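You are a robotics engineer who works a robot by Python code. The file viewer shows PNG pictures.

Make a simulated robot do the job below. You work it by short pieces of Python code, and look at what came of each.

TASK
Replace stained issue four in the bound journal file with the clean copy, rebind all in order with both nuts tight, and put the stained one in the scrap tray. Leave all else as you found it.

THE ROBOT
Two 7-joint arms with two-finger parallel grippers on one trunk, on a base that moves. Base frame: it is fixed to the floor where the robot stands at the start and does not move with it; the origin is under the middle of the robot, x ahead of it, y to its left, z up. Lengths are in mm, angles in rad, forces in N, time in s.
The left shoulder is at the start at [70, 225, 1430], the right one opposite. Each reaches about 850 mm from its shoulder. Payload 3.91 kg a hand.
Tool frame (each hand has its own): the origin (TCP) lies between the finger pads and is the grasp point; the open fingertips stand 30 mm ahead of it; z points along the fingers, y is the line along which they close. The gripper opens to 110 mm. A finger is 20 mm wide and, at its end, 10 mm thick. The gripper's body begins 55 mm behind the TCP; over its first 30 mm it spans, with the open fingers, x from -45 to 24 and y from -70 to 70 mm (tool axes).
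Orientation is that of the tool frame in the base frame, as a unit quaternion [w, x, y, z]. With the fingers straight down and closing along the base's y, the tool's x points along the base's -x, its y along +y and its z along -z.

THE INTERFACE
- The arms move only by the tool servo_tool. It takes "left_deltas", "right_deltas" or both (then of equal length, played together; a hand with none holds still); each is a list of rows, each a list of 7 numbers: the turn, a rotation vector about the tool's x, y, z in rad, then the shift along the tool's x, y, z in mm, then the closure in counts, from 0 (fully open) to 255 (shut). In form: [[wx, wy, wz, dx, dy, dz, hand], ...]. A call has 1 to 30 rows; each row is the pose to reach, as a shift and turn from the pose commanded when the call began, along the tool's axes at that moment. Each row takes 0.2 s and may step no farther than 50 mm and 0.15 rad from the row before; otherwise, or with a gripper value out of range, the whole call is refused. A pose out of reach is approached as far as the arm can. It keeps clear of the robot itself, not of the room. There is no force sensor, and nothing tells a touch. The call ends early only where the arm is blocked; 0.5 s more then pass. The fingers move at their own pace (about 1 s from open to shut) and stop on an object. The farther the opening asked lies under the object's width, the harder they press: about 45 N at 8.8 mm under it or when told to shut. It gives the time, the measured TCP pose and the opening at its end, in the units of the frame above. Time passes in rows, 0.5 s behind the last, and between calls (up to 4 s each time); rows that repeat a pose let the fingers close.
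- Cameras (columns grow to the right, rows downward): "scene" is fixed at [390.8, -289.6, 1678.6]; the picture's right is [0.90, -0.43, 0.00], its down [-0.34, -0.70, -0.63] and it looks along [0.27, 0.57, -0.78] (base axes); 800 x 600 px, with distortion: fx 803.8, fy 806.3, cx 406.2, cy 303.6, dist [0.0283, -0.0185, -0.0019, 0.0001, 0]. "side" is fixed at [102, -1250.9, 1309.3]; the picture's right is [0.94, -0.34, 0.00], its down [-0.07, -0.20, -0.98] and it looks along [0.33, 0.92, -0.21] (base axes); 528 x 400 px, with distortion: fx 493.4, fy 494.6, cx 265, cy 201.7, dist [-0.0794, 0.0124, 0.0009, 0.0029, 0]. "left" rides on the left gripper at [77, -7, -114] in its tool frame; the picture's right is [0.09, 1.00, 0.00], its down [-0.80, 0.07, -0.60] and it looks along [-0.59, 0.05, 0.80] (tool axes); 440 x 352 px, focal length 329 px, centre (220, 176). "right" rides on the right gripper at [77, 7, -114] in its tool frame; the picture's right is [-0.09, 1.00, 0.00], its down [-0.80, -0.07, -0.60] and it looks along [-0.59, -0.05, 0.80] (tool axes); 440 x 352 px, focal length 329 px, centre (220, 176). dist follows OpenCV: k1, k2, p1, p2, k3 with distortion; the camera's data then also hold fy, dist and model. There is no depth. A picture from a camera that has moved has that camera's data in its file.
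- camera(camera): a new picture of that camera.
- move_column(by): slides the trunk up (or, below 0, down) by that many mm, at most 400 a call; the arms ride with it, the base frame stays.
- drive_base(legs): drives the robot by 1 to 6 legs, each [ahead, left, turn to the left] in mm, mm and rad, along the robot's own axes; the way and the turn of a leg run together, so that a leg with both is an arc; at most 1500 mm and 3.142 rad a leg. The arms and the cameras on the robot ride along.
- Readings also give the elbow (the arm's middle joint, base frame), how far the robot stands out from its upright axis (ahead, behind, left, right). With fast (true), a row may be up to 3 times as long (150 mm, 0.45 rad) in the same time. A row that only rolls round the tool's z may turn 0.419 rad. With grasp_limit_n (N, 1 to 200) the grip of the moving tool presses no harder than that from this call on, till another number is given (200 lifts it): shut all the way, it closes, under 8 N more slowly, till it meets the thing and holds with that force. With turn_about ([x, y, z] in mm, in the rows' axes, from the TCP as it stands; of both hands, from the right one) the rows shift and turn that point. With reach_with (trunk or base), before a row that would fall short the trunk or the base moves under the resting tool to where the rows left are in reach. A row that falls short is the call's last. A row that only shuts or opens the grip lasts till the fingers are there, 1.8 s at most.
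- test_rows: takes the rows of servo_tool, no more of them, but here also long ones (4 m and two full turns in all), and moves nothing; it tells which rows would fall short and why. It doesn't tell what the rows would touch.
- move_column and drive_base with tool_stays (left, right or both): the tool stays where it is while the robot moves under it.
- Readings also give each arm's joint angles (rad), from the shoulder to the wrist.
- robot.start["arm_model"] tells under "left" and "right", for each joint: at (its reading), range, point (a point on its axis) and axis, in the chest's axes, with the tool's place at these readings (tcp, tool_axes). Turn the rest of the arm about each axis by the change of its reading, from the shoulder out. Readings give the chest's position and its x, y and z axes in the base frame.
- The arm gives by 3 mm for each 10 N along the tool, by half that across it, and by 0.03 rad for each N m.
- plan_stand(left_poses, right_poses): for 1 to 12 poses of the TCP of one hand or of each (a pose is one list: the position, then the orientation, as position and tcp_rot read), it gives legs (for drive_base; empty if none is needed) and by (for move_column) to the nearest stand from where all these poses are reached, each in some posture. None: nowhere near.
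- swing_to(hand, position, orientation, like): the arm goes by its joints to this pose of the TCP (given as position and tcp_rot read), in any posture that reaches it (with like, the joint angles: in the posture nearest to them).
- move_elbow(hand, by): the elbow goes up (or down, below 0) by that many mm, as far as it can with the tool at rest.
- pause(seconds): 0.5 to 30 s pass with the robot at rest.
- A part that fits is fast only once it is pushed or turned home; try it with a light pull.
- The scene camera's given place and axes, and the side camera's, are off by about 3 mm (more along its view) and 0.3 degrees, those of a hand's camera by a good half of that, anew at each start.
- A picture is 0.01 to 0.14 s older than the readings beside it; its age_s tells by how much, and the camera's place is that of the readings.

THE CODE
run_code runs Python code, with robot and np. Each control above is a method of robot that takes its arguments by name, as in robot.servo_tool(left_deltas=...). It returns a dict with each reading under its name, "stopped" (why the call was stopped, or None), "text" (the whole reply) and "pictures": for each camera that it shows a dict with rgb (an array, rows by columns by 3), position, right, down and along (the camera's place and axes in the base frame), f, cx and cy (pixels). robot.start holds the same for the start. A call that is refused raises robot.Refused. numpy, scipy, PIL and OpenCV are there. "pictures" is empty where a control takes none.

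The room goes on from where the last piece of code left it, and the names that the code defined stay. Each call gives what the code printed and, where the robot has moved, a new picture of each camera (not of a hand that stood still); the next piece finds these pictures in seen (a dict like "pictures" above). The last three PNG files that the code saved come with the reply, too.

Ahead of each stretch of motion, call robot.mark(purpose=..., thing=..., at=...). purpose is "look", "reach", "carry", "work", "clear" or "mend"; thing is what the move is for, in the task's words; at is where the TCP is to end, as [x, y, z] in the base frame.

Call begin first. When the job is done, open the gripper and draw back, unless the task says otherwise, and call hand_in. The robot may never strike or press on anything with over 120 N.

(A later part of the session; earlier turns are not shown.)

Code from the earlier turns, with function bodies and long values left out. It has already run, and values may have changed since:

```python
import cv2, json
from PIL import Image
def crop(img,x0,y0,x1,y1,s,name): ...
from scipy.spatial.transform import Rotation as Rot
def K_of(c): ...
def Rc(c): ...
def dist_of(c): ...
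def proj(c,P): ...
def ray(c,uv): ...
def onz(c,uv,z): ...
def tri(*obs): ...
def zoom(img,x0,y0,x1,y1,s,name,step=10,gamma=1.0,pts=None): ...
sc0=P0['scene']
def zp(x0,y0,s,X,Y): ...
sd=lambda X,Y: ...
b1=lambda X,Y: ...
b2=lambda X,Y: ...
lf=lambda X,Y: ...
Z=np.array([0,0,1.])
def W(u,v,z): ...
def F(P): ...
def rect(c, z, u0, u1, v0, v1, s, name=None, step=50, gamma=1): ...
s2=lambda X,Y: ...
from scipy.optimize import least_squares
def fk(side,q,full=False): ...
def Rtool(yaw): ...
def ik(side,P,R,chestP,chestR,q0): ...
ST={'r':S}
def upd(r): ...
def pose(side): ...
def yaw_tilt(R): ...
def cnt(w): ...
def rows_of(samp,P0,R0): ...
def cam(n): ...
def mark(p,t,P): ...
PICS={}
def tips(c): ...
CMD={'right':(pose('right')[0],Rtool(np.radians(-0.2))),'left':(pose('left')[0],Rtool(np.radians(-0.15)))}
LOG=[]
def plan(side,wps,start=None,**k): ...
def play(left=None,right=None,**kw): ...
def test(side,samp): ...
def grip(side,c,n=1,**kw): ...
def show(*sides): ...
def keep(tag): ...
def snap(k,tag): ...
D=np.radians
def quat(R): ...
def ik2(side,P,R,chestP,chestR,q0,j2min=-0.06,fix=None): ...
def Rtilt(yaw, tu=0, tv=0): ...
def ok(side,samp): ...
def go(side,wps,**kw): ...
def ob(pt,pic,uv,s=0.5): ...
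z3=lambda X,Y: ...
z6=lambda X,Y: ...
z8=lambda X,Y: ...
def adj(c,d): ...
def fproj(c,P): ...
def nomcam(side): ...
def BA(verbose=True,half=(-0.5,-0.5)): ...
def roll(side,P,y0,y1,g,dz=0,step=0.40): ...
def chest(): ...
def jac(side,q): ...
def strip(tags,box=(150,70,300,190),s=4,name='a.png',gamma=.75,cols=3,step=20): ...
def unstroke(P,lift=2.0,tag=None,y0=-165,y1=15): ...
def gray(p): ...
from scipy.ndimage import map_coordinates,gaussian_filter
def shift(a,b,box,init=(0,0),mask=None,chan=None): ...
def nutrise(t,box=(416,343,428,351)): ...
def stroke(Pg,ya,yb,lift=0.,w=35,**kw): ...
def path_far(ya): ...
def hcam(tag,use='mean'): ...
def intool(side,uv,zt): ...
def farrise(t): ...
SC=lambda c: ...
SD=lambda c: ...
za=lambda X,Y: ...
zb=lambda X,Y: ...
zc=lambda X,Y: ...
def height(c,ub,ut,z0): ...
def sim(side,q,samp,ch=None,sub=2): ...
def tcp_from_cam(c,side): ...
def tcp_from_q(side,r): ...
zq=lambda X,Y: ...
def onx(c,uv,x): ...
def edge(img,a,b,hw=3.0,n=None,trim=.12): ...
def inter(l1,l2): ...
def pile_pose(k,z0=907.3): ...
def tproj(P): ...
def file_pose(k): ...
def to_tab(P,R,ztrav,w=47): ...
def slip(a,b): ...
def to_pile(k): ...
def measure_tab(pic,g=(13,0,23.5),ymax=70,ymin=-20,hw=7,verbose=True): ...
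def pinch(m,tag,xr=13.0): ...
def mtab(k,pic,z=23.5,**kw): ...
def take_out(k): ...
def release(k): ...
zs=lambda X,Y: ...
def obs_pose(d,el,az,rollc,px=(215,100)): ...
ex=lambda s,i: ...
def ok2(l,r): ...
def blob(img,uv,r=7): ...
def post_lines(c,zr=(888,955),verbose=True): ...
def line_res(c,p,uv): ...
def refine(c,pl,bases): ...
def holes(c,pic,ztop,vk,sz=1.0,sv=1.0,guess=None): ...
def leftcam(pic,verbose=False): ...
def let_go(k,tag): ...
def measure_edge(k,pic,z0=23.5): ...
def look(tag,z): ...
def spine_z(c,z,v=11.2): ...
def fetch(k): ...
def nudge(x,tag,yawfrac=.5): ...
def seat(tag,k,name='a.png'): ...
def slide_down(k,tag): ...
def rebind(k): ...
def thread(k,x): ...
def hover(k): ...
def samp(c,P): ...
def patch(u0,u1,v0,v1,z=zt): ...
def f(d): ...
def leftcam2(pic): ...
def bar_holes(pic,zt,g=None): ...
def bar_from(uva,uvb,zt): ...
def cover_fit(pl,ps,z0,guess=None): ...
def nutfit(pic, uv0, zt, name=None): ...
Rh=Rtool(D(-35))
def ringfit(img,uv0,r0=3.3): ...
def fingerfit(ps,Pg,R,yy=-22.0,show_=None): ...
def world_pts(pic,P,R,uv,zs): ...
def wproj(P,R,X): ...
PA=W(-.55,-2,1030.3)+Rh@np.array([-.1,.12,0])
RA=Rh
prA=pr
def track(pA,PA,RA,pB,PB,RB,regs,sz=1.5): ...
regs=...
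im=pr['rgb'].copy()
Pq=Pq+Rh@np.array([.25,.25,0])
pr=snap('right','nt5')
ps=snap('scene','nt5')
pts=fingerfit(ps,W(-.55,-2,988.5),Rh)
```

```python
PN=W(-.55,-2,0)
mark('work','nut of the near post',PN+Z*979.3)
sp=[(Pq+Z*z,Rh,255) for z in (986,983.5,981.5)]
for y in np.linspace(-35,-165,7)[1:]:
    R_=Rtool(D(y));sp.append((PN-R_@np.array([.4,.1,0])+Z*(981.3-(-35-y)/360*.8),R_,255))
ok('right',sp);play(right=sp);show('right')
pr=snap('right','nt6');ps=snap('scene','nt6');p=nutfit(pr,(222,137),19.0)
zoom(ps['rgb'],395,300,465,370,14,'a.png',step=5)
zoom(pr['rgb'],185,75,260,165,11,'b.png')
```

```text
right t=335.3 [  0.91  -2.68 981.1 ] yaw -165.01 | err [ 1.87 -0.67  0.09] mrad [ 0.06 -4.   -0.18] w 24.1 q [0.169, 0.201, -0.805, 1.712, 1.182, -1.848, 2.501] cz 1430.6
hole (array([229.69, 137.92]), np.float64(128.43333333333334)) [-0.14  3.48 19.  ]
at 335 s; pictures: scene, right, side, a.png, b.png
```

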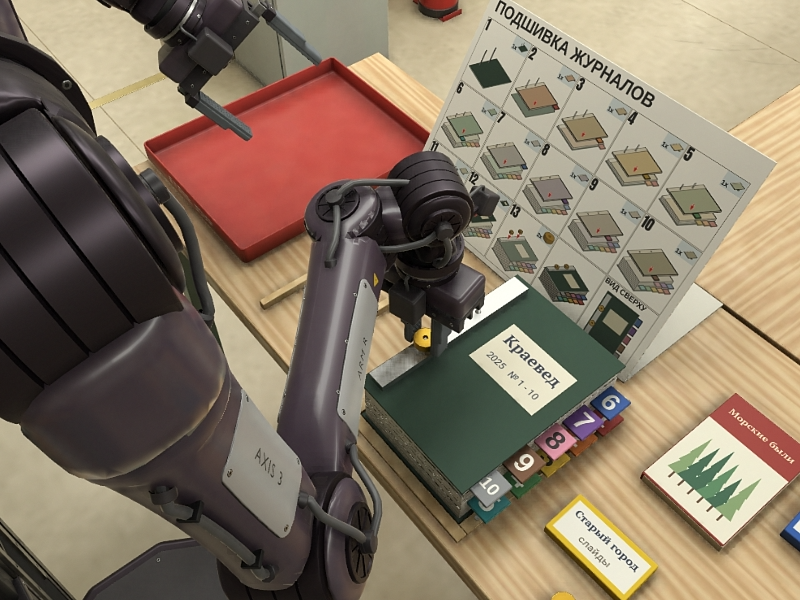

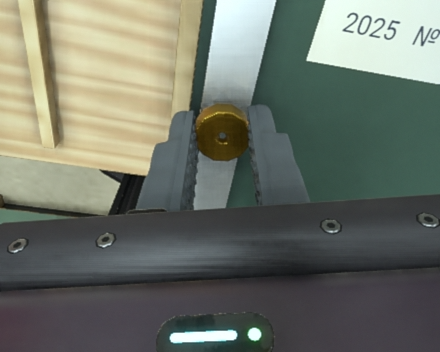

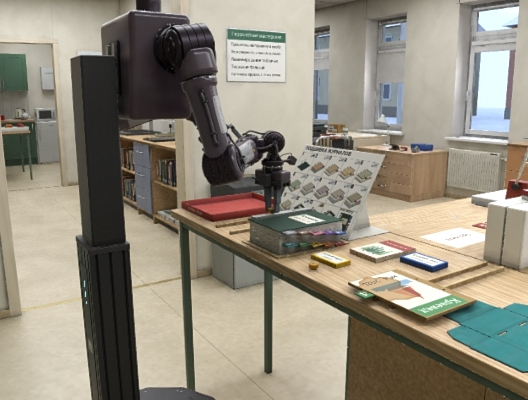

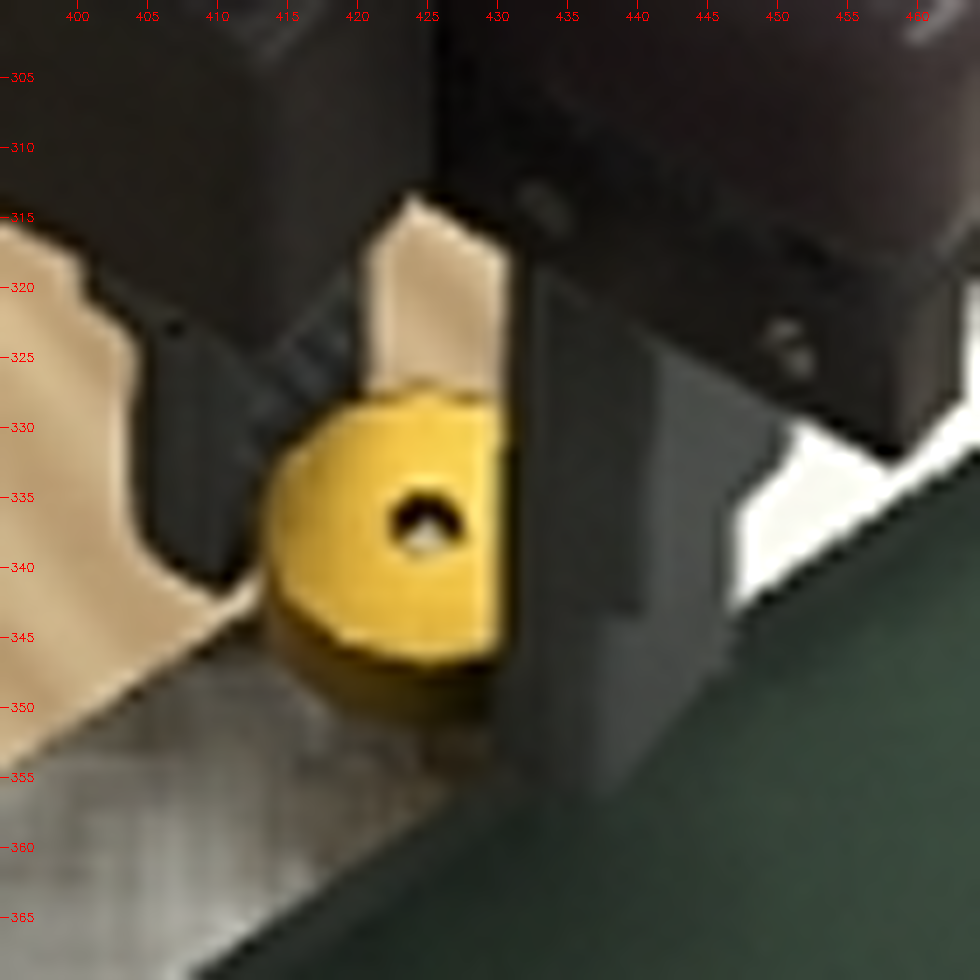

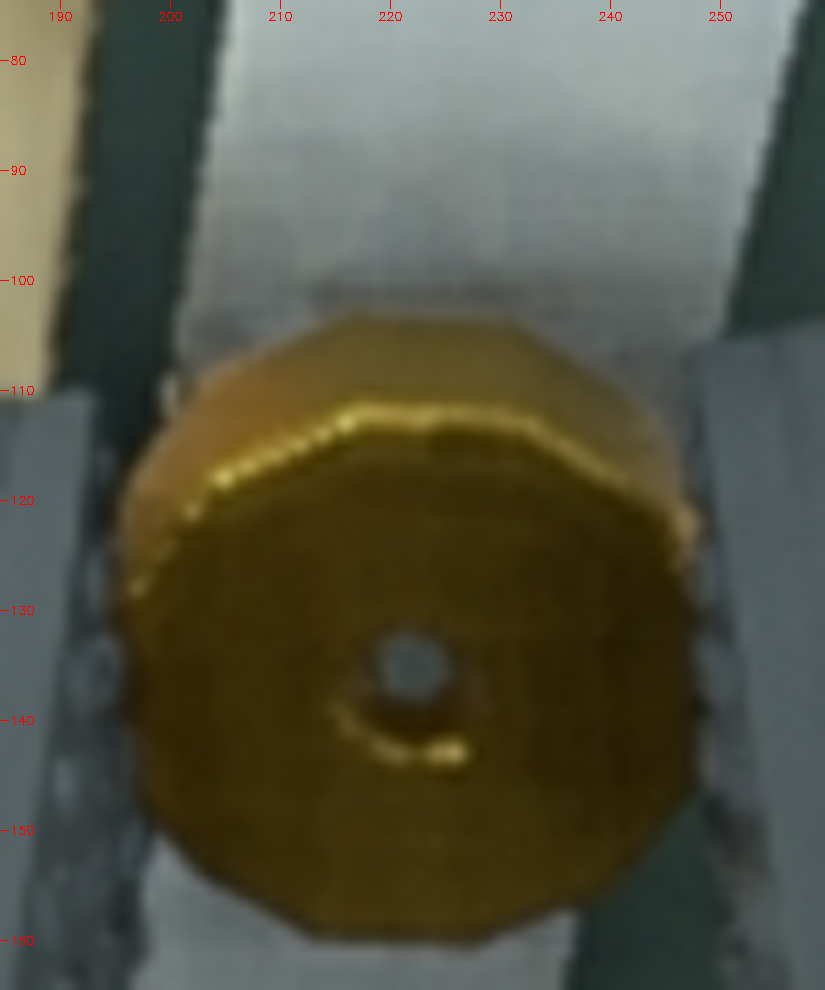

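```python
def nuth(ps,which):
    s=shift(sc0,ps,(416,343,428,351)) if which=='near' else shift(sc0,ps,(470,307,482,315))
    h=-s[0][1]/(.54 if which=='near' else .58);print(which,'shift',s,'height over seat %.2f'%h);return h
nuth(ps,'near')
print(ST['r']["right joints allow a turn about the tool's z of"])
Pg=PN+Z*980.5;q=ST['r']['right_joint angles']
for ya,yb in ((15,-165),(-15,-195)):
    sp=roll('right',Pg,D(-165),D(ya),170)+roll('right',Pg,D(ya),D(yb),170)
    o=sim('right',q,sp);print(o[[len(roll('right',Pg,D(-165),D(ya),170))-1,-1]]);test('right',sp)
```

```text
near shift (array([ 0.58, -1.2 ]), 10.7) height over seat 2.22
[0.524, -2.967]
[[-0.07  0.01 -0.36  1.8  -0.07 -1.74  0.16  0.  ]
 [ 0.18  0.19 -0.8   1.69  1.19 -1.85  2.48  0.  ]]
every row is in reach
[[-0.05  0.05 -0.43  1.8   0.15 -1.74  0.54  0.  ]
 [ 0.24  0.21 -0.88  1.65  1.36 -1.9   2.91  0.  ]]
every row is in reach
at 335 s; pictures: scene, side
```

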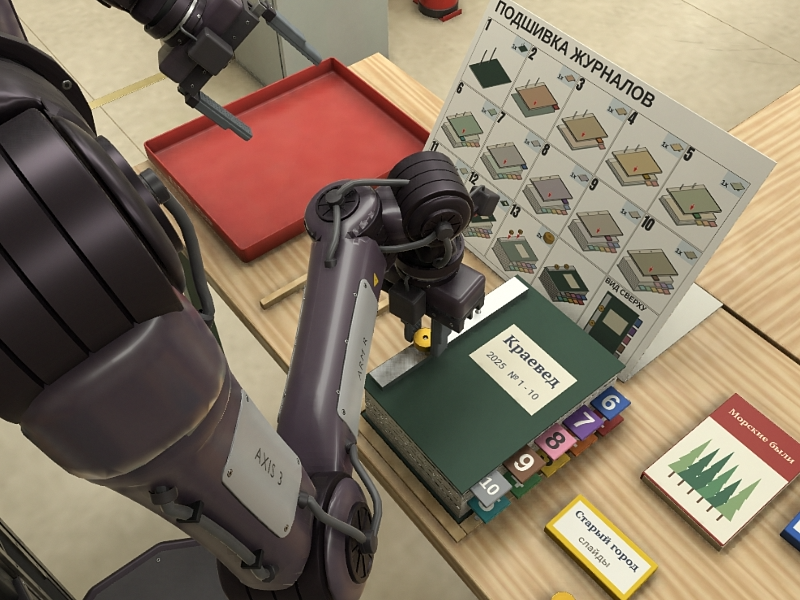

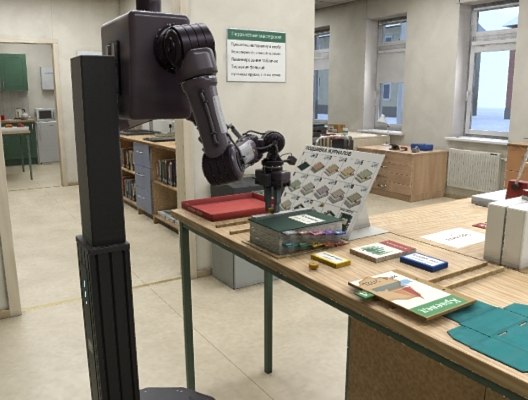

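```python
def nstep(which,Pg,ya,yb,tag,lift=-0.7,**kw):
    stroke(Pg,ya,yb,lift,**kw);show('right')
    ps=snap('scene',tag);pr=snap('right',tag)
    return nuth(ps,which),ps,pr
h,ps,pr=nstep('near',PN+Z*981.2,-15,-185,'nt7')
h,ps,pr=nstep('near',PN+Z*980.8,-5,-185,'nt8')
zoom(ps['rgb'],395,300,465,370,14,'a.png',step=5)
zoom(pr['rgb'],185,75,260,165,11,'b.png')
```

```text
right t=340.8 [ -0.83  -1.35 980.4 ] yaw 174.77 | err [-0.28  0.65 -0.1 ] mrad [ 3.95 -0.63 -3.93] w 25.3 q [0.185, 0.206, -0.826, 1.696, 1.243, -1.862, 2.812] cz 1429.6
near shift (array([-2.08, -1.65]), 34.7) height over seat 3.05
right t=346.5 [ -1.32  -1.23 980.3 ] yaw 174.77 | err [-0.77  0.77  0.2 ] mrad [ 4.26  1.34 -3.93] w 25.3 q [0.183, 0.202, -0.822, 1.695, 1.23, -1.859, 2.817] cz 1429.2
near shift (array([-2.58, -1.55]), 34.2) height over seat 2.87
at 347 s; pictures: scene, right, side, a.png, b.png
```

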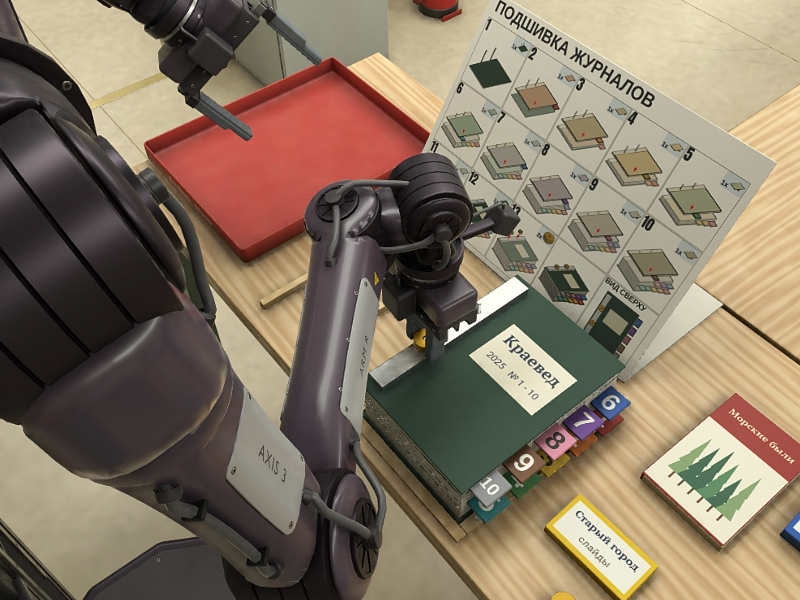

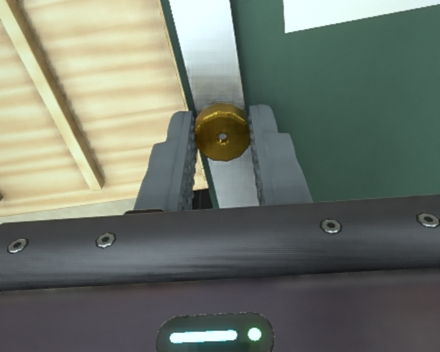

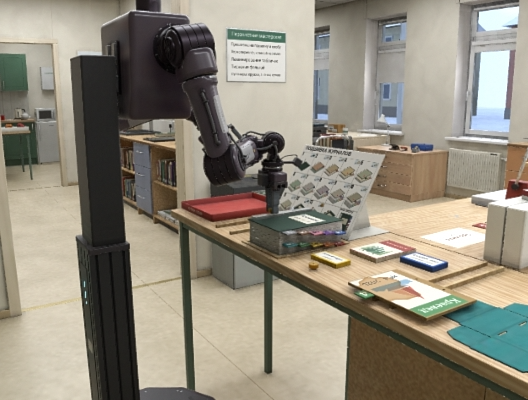

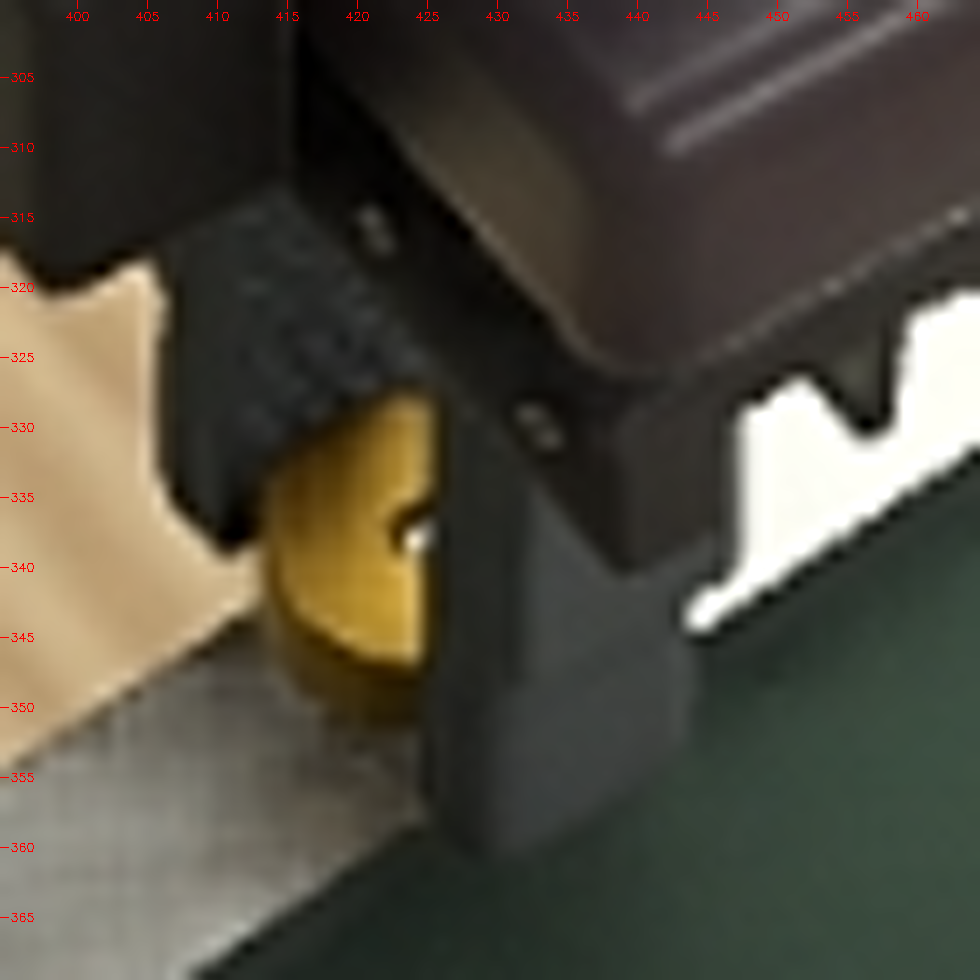

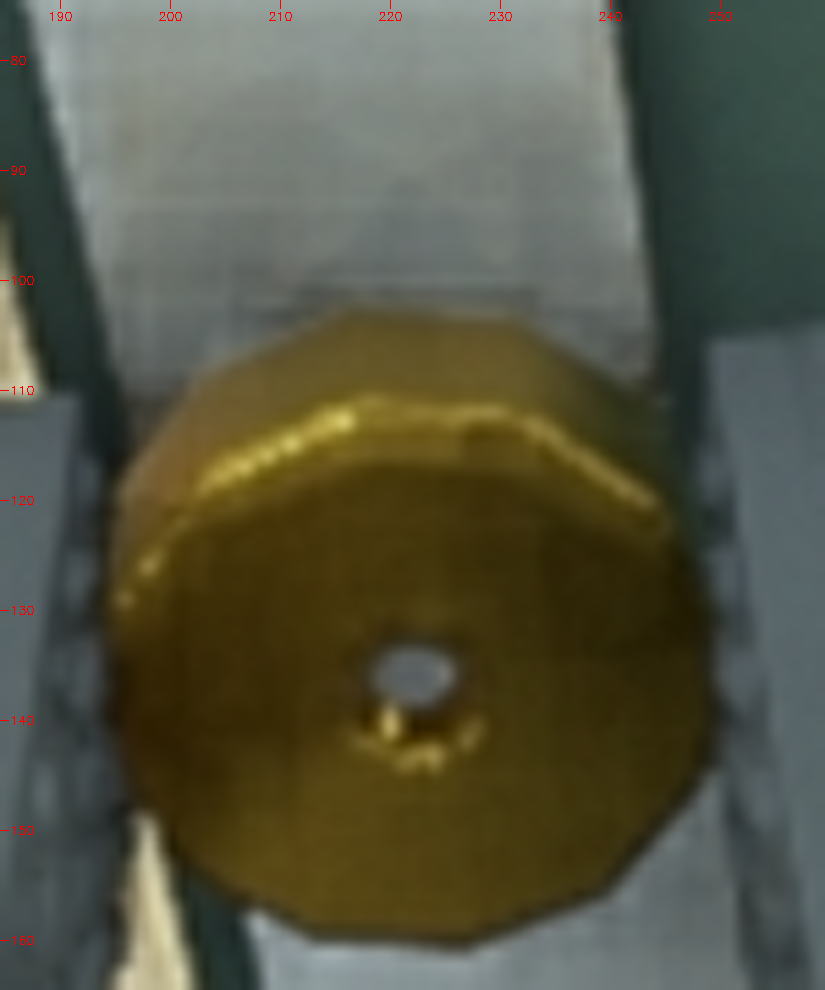

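```python
def rimy(pic,xs,y0,y1):
    # sub-pixel row of the bright-to-dark edge (top face to side) in red channel
    out=[]
    I=pic['rgb'][...,0].astype(float)
    for x in xs:
        ys=np.arange(y0,y1,.05);p=map_coordinates(I,[ys,np.full_like(ys,x)],order=3)
        from scipy.ndimage import gaussian_filter1d
        g=-gaussian_filter1d(p,12,order=1);j=np.argmax(g);w=np.clip(g-.5*g[j],0,None);w[np.abs(ys-ys[j])>1.5]=0
        out.append((w*ys).sum()/w.sum())
    return np.array(out)
def nuth(ps,which):
    xs,y0,y1,k=(range(418,424),342,351,.54) if which=='near' else (range(472,478),306,315,.58)
    d=rimy(sc0,xs,y0,y1)-rimy(ps,xs,y0,y1);print(which,d,'height over seat %.2f'%(d.mean()/k));return d.mean()/k
for t in ('nt6','nt7','nt8'): nuth(PICS[t+'_scene'],'near')
for t in ('a','b','c','d','0','g2','h1'):
    try: print(t,end=' ');nuth(PICS[t+'_scene'],'near')
    except Exception as e: print(e)
ims=[cv2.resize(PICS[t+'_right']['rgb'][120:155,205:240],None,fx=10,fy=10,interpolation=cv2.INTER_CUBIC) for t in ('nt6','nt7','nt8')]
Image.fromarray(np.hstack(ims)).save('a.png')
```

```text
near [1.33 0.96 1.47 1.55 1.31 1.19] height over seat 2.41
near [1.27 0.99 1.23 0.88 1.11 1.1 ] height over seat 2.03
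near [0.95 0.84 1.03 0.89 0.97 0.89] height over seat 1.72
a near [0.93 1.98 3.39 3.97 4.45 3.14] height over seat 5.51
b code114:9: RuntimeWarning: invalid value encountered in scalar divide
  out.append((w*ys).sum()/w.sum())
near [-2.76   nan   nan   nan  1.04 -0.93] height over seat nan
c near [-4.39 -0.05 -0.01  0.    0.02 -0.  ] height over seat -1.37
d near [ 0.02  0.01 -0.01  0.03  0.02  0.03] height over seat 0.03
0 near [0. 0. 0. 0. 0. 0.] height over seat 0.00
g2 near [ 0.06 -0.09  0.25  0.24  0.4   0.25] height over seat 0.34
h1 near [0.28 0.03 0.45 0.57 0.52 0.5 ] height over seat 0.73
at 347 s; pictures: a.png
```

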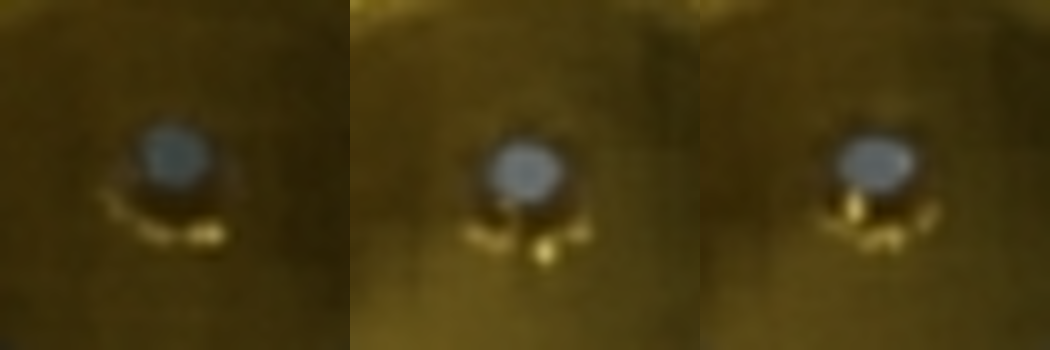

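```python
for i,z in enumerate((980.4,980.0,979.6)):
    h,ps,pr=nstep('near',PN+Z*z,-5,-185,'nt%d'%(9+i),lift=-0.5)
    e=Rot.from_matrix(pose('right')[1]@CMD['right'][1].T).as_rotvec()[2]
    if e>.008: break
ims=[cv2.resize(PICS[t+'_right']['rgb'][95:170,190:255],None,fx=5,fy=5,interpolation=cv2.INTER_CUBIC) for t in ('nt8','nt9','nt10','nt11') if t+'_right' in PICS]
Image.fromarray(np.hstack(ims)).save('a.png')
```

```text
right t=352.0 [ -1.03  -1.3  979.9 ] yaw 174.55 | err [-0.48  0.7   0.  ] mrad [ 1.34 -4.27 -7.92] w 25.3 q [0.19, 0.208, -0.836, 1.693, 1.262, -1.861, 2.803] cz 1429.6
near [0.45 0.61 0.59 0.6  0.68 0.55] height over seat 1.08
right t=358.1 [ -0.8   -2.07 978.1 ] yaw 174.77 | err [-0.25 -0.07 -1.4 ] mrad [ 1.66 -2.29 -3.93] w 25.4 q [0.182, 0.199, -0.82, 1.689, 1.239, -1.854, 2.806] cz 1429.1
near [0.37 0.5  0.53 0.33 0.41 0.49] height over seat 0.81
right t=363.5 [ -0.29  -2.09 978.5 ] yaw 174.90 | err [ 0.26 -0.09 -0.6 ] mrad [-0.95 -5.93 -1.8 ] w 25.4 q [0.194, 0.208, -0.838, 1.688, 1.267, -1.859, 2.793] cz 1429.4
near [ 0.22 -0.03  0.27  0.25  0.37  0.34] height over seat 0.44
at 364 s; pictures: scene, side, a.png
```

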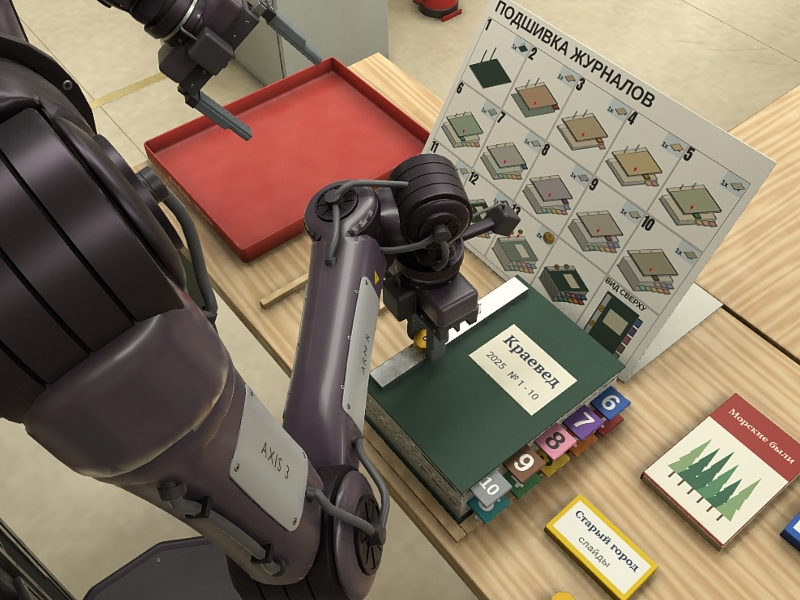

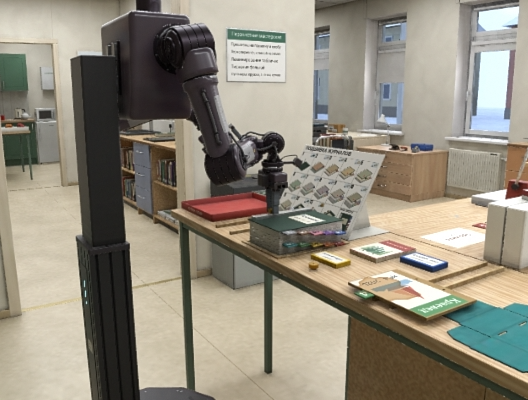

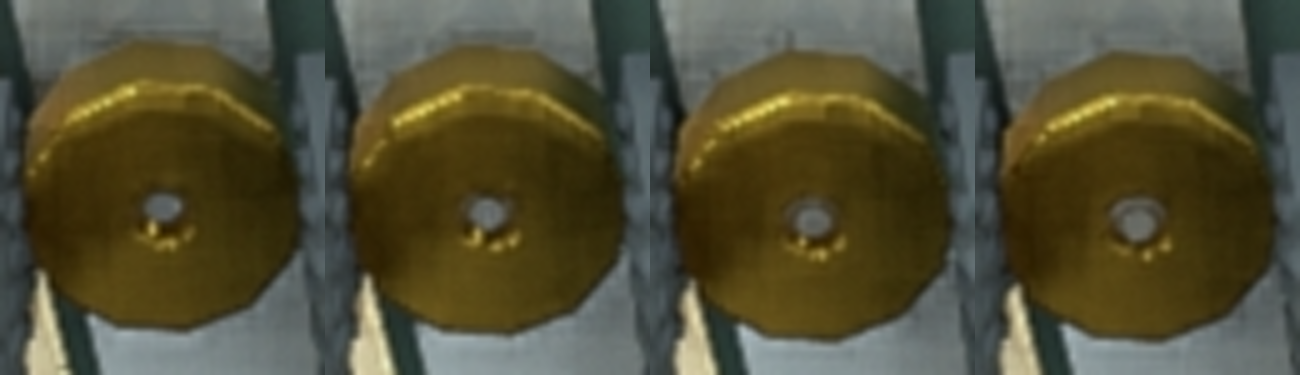

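```python
h,ps,pr=nstep('near',PN+Z*979.3,-5,-185,'nt12',lift=-0.4)
ims=[cv2.resize(PICS[t+'_right']['rgb'][95:170,190:255],None,fx=7,fy=7,interpolation=cv2.INTER_CUBIC) for t in ('nt10','nt11','nt12') if t+'_right' in PICS]
Image.fromarray(np.hstack(ims)).save('a.png')
```

```text
right t=369.4 [ -1.26  -1.86 978.  ] yaw 174.55 | err [-0.71  0.14 -0.9 ] mrad [-2.29 -1.66 -7.92] w 25.4 q [0.176, 0.197, -0.815, 1.691, 1.216, -1.848, 2.829] cz 1430.6
near [ 0.05 -0.02 -0.    0.07  0.08  0.1 ] height over seat 0.08
at 369 s; pictures: scene, side, a.png
```

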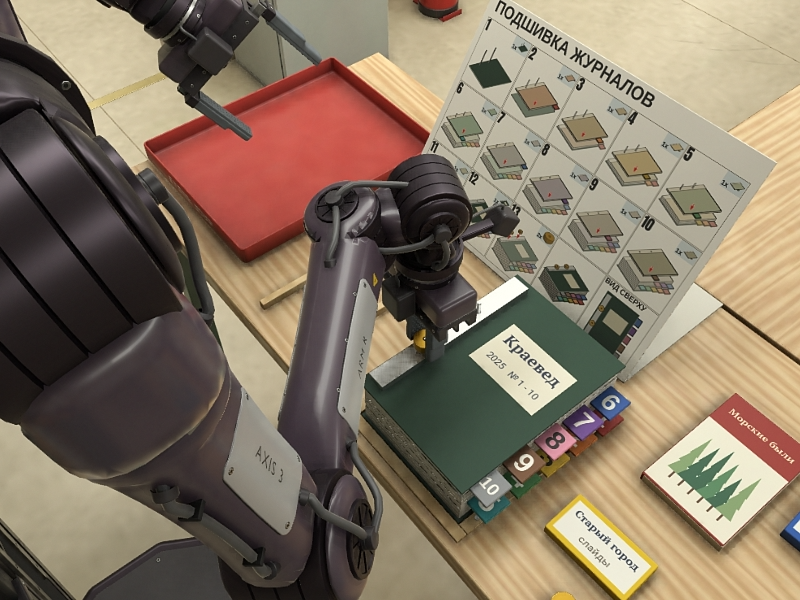

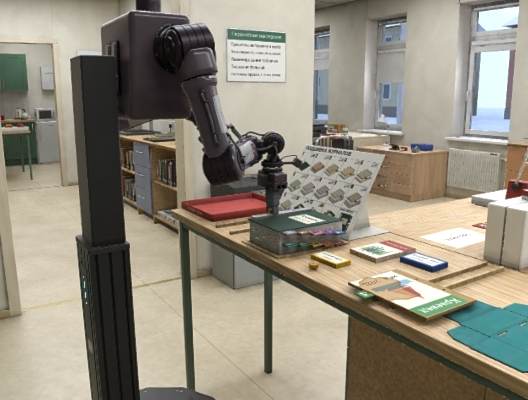

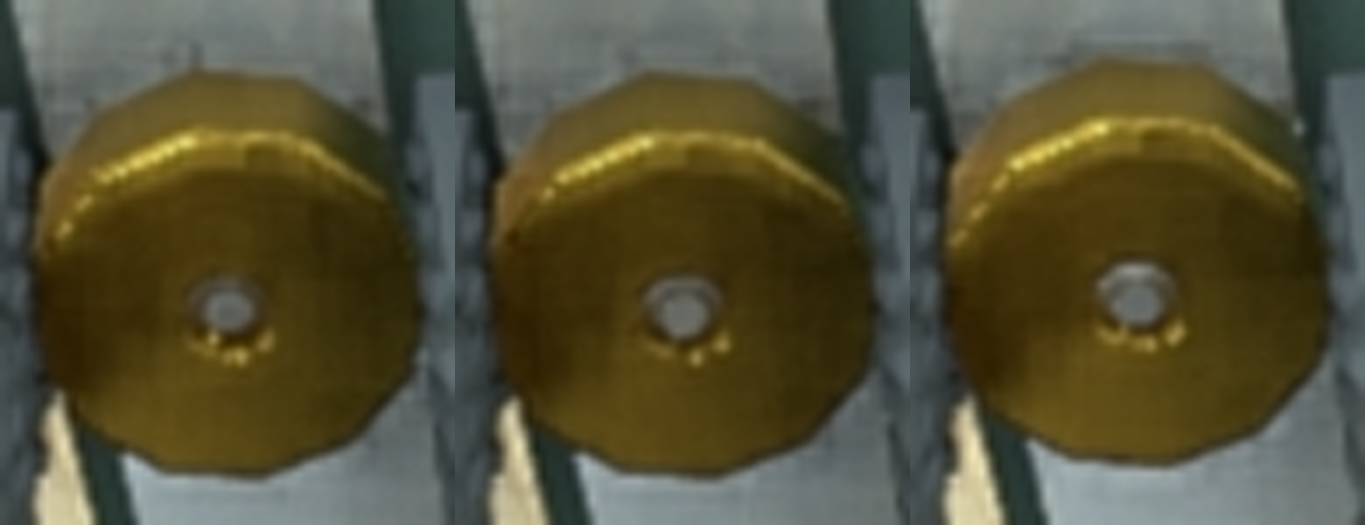

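```python
def nutang(pic,zt=19.0):
    # fit a 12-gon to the far rim of the top face and the near rim of the skirt
    I=pic['rgb'].astype(float);Y=(I[...,0]-I[...,2])/(I.sum(2)+30)
    from scipy.ndimage import gaussian_filter1d
    pts=[]
    for a in np.radians(np.r_[np.arange(-52,53,2),np.arange(128,233,2)]):
        z=zt+10 if np.cos(a)>0 else zt
        rr=np.arange(10,16.5,.03);uv=np.array([tproj((.5+r*np.cos(a),r*np.sin(a),z)) for r in rr[[0,-1]]]);uvs=uv[0]+(uv[1]-uv[0])*np.linspace(0,1,len(rr))[:,None]
        p=np.stack([map_coordinates(I[...,k],[uvs[:,1],uvs[:,0]],order=1) for k in range(3)],1)
        g=gaussian_filter1d(p[:,2],6,order=1);j=np.argmax(g);w=np.clip(g-.5*g[j],0,None);w[np.abs(np.arange(len(g))-j)>25]=0
        if w.sum()<=0: continue
        q=(w[:,None]*uvs).sum(0)/w.sum();pts.append(intool('right',q,z)[:2])
    pts=np.array(pts);best=None
    for ph in (0,10,20):
        def f(x):
            d=pts-x[:2];a=np.degrees(np.arctan2(d[:,1],d[:,0]));da=np.radians((a-x[2]+15)%30-15)
            return np.linalg.norm(d,axis=1)*np.cos(da)-x[3]-x[4]*np.sign(d[:,0])*0
        r=least_squares(f,[.5,0,ph,12.6,0],loss='soft_l1',f_scale=.1)
        if best is None or r.cost<best.cost: best=r
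    x=best.x;print('nut centre %.2f %.2f flat angle %.1f r %.2f cost %.2f'%(x[0],x[1],x[2]%30,x[3],best.cost));return x[2]%30
for t in ('nt3','nt6','nt7','nt8','nt9','nt10','nt11','nt12'): nutang(PICS[t+'_right'])
h,ps,pr=nstep('near',PN+Z*979.1,-65,-115,'nt13',lift=-0.1);nutang(pr)
zoom(pr['rgb'],185,75,260,165,11,'b.png')
```

```text
nut centre 0.41 -0.21 flat angle 6.8 r 12.63 cost 2.52
nut centre 0.21 0.03 flat angle 8.3 r 12.66 cost 0.96
nut centre -0.36 -0.12 flat angle 8.7 r 12.88 cost 1.34
nut centre 0.26 -0.06 flat angle 9.3 r 12.83 cost 2.02
nut centre -0.19 -0.16 flat angle 9.0 r 12.88 cost 1.42
nut centre -0.81 -0.14 flat angle 9.3 r 12.96 cost 0.92
nut centre -0.89 -0.11 flat angle 9.1 r 12.88 cost 1.14
nut centre 0.10 -0.08 flat angle 10.0 r 12.88 cost 1.45
right t=373.2 [ -1.4   -2.03 979.3 ] yaw -115.27 | err [-0.85 -0.03  0.3 ] mrad [-1.8  -0.87 -4.67] w 24.1 q [0.047, 0.143, -0.642, 1.763, 0.78, -1.772, 1.878] cz 1430.5
near [-0.47 -0.08  0.3   0.15  0.13 -0.16] height over seat -0.04
nut centre 0.02 -0.16 flat angle 7.4 r 13.32 cost 3.99
at 373 s; pictures: scene, right, side, b.png
```

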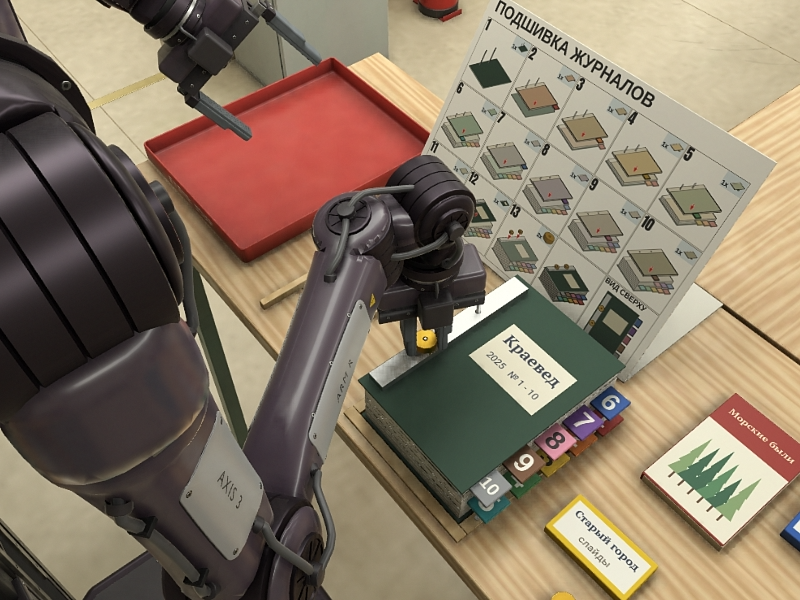

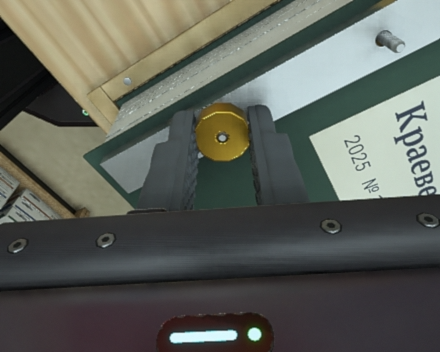

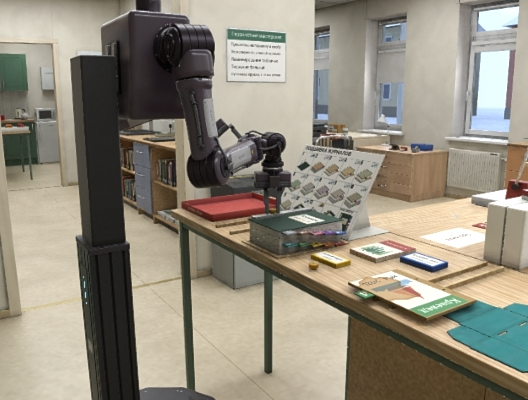

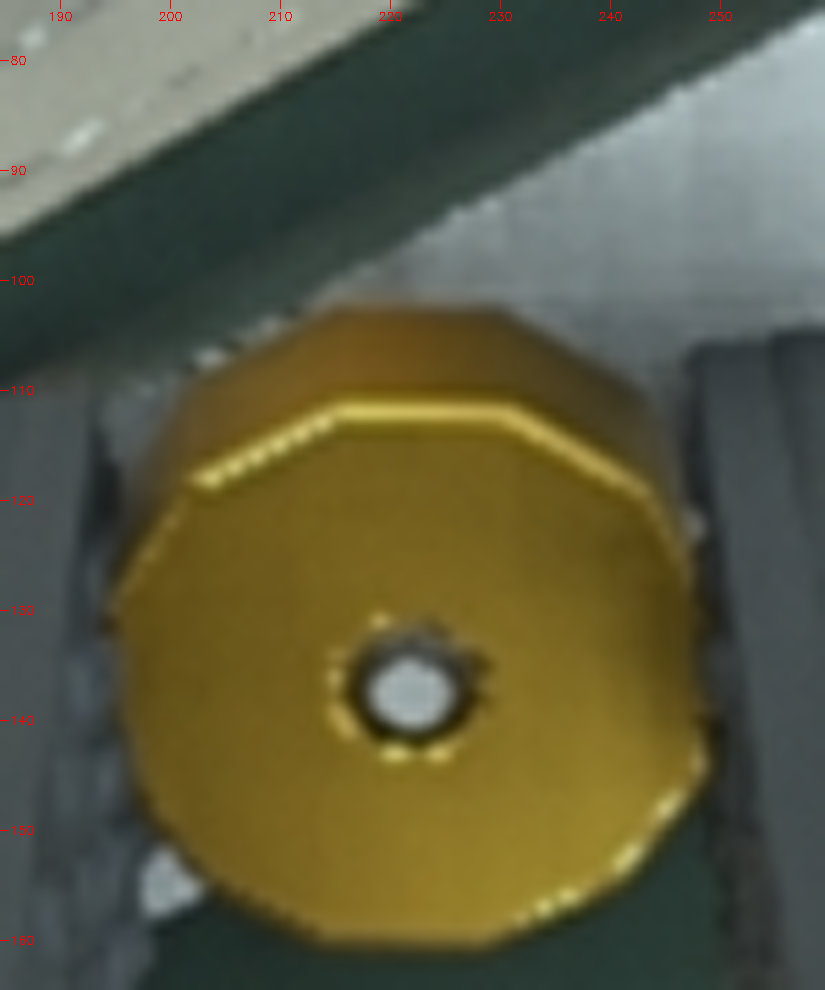

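```python
def turn(which,y1,tag,step=.2):
    P,R=CMD['right'];y0=np.degrees(yaw_tilt(R)[0]);y0+=360*round((y1-y0)/360)
    play(right=roll('right',P,D(y0),D(y1),255,step=step));show('right')
    ps=snap('scene',tag);pr=snap('right',tag);nutang(pr);nuth(ps,which);return ps,pr
ps,pr=turn('near',-155,'nt14')
zoom(pr['rgb'],185,75,260,165,11,'b.png')
```

```text
right t=374.3 [ -1.72  -1.65 979.2 ] yaw -155.08 | err [-1.17  0.35  0.2 ] mrad [-2.4   3.77 -1.31] w 24.1 q [0.122, 0.173, -0.744, 1.719, 1.051, -1.813, 2.402] cz 1430.4
nut centre 0.47 -0.10 flat angle 6.4 r 12.90 cost 0.42
near [-0.02  0.04  0.15  0.08  0.03  0.01] height over seat 0.09
at 374 s; pictures: scene, right, side, b.png
```

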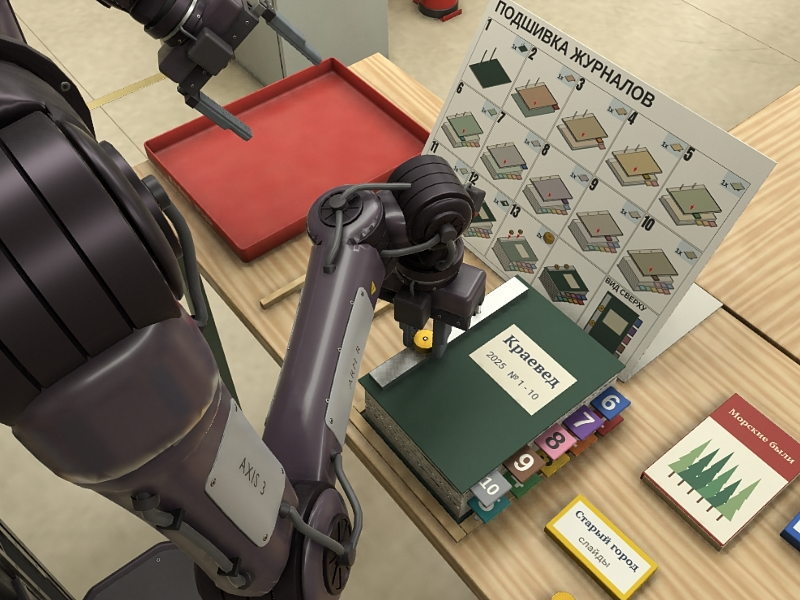

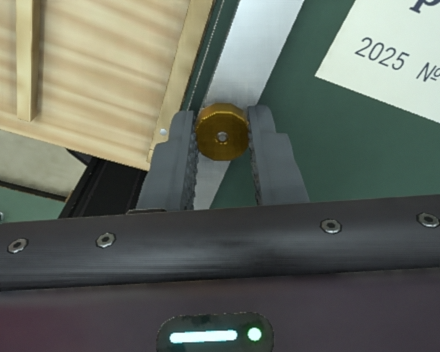

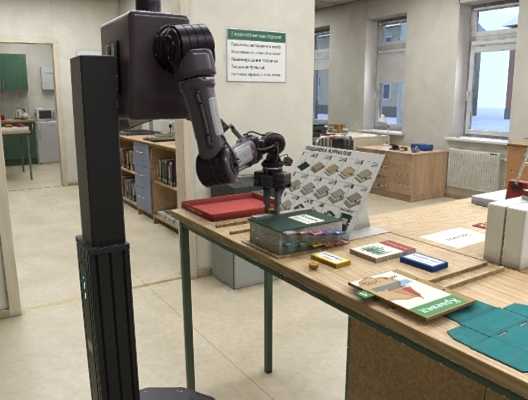

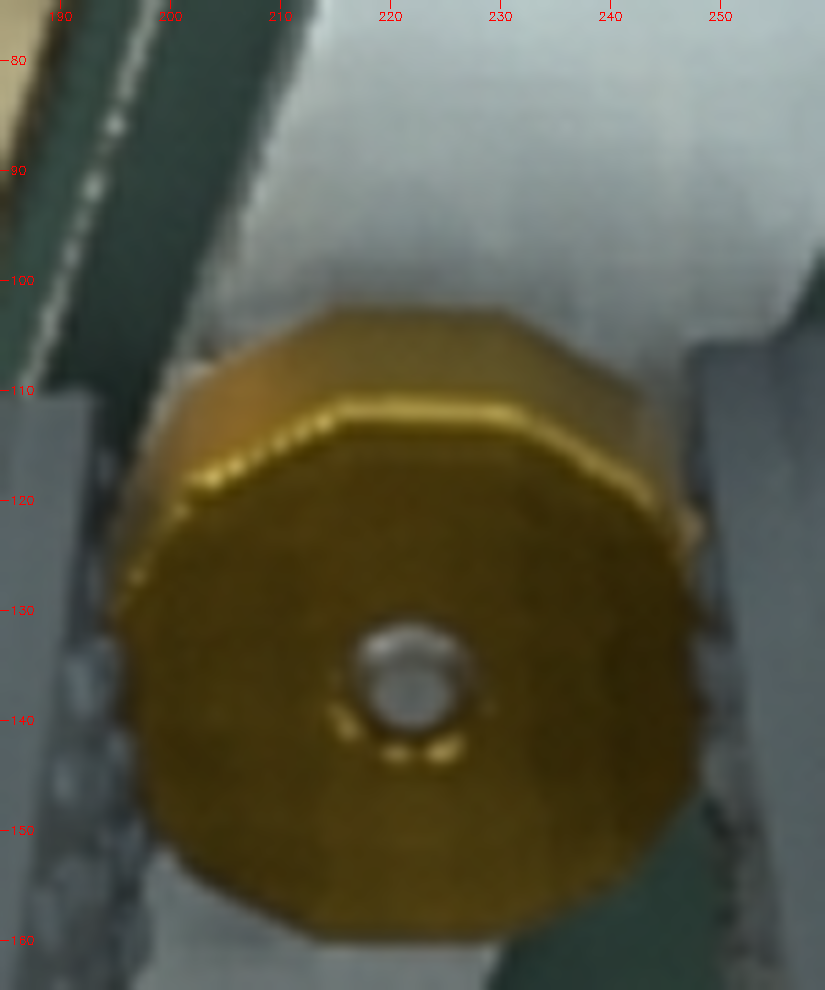

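```python
ps,pr=turn('near',-190,'nt15',step=.16)
zoom(pr['rgb'],185,75,260,165,11,'b.png')
for t,c,r in LOG[3:6]: print(t,r['right_gripper_width'],r['right_tcp_rot'])
```

```text
right t=375.4 [ -1.45  -2.23 978.5 ] yaw 170.19 | err [-0.9  -0.23 -0.5 ] mrad [0.81 3.92 3.26] w 24.1 q [0.19, 0.201, -0.829, 1.679, 1.258, -1.862, 2.875] cz 1430.7
nut centre 0.46 -0.16 flat angle 6.0 r 12.95 cost 2.66
near [-0.   -0.1  -0.1   0.03  0.21  0.35] height over seat 0.12
14.5 25.0 [0.0, 0.969, 0.245, -0.002]
16.7 23.9 [0.002, -0.248, 0.969, 0.001]
17.8 35.8 [0.0, -0.243, 0.97, 0.0]
at 375 s; pictures: scene, right, side, b.png
```

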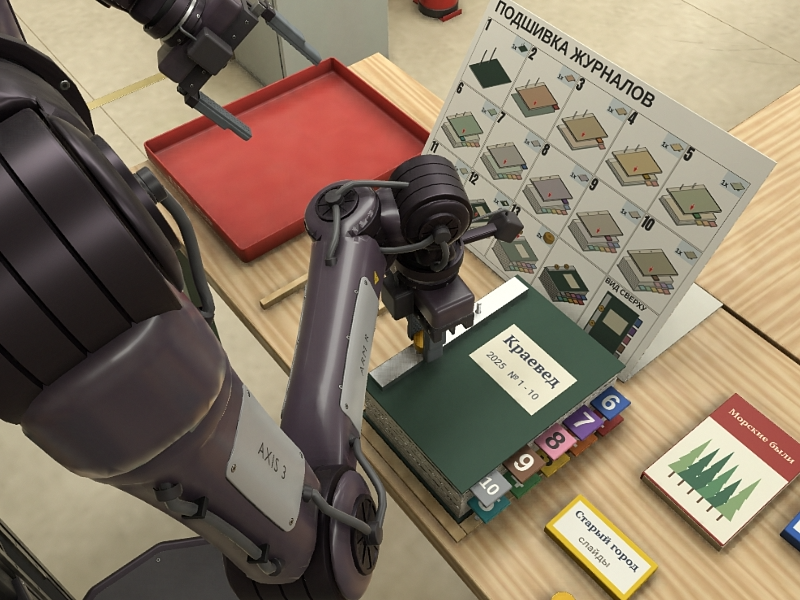

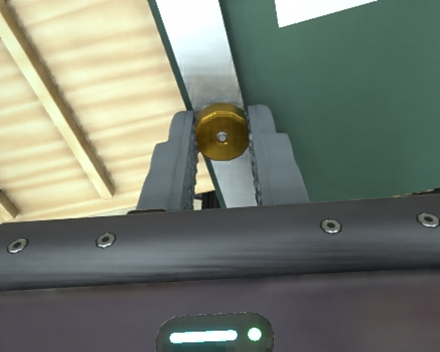

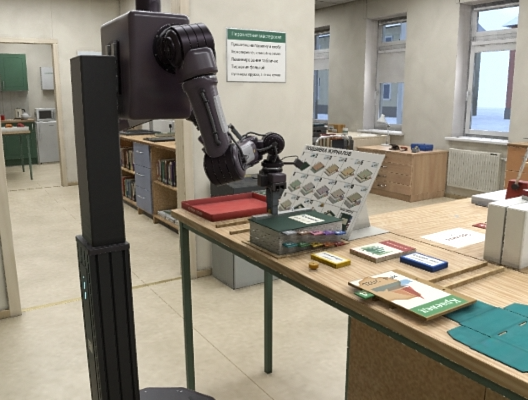

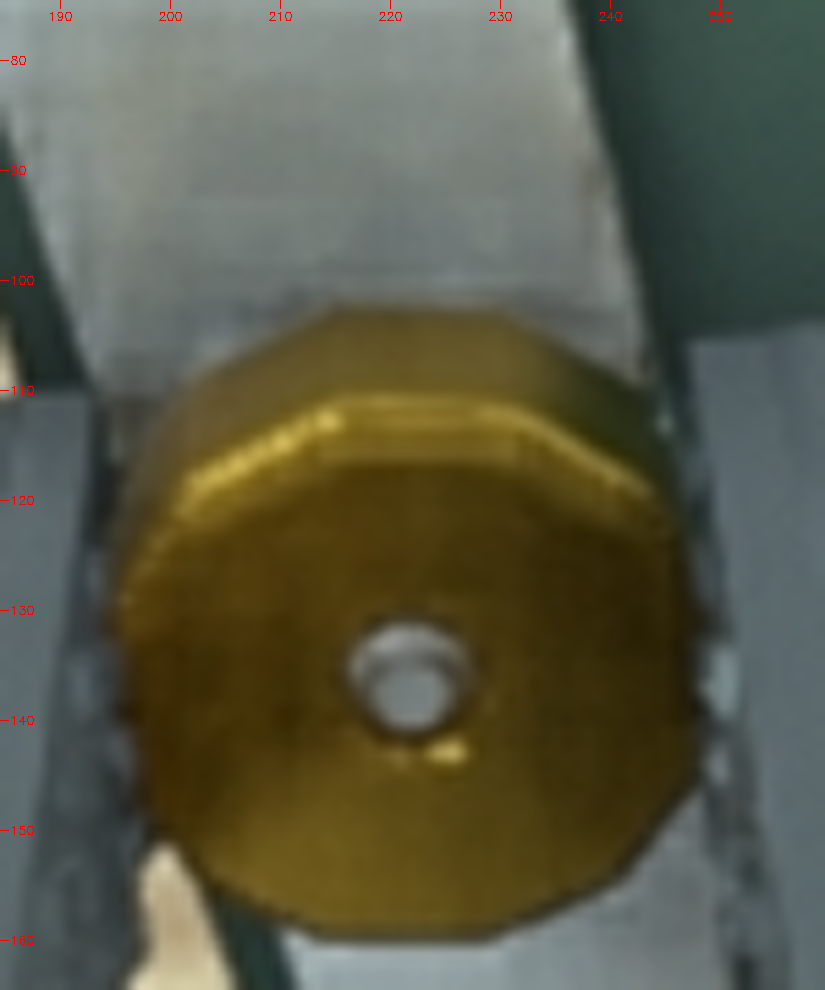

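```python
h,ps,pr=nstep('near',PN+Z*979.0,-100,-140,'nt16',lift=0);nutang(pr)
zoom(pr['rgb'],185,75,260,165,11,'b.png')
```

```text
right t=379.1 [ -1.15  -2.71 978.9 ] yaw -140.17 | err [-0.6  -0.71 -0.1 ] mrad [-0.92  3.89 -2.98] w 24.1 q [0.096, 0.164, -0.709, 1.737, 0.962, -1.798, 2.196] cz 1430.7
near [-0.22 -0.25  0.15  0.25  0.19 -0.13] height over seat -0.00
nut centre 0.73 -0.23 flat angle 6.4 r 12.74 cost 1.84
at 379 s; pictures: scene, right, side, b.png
```

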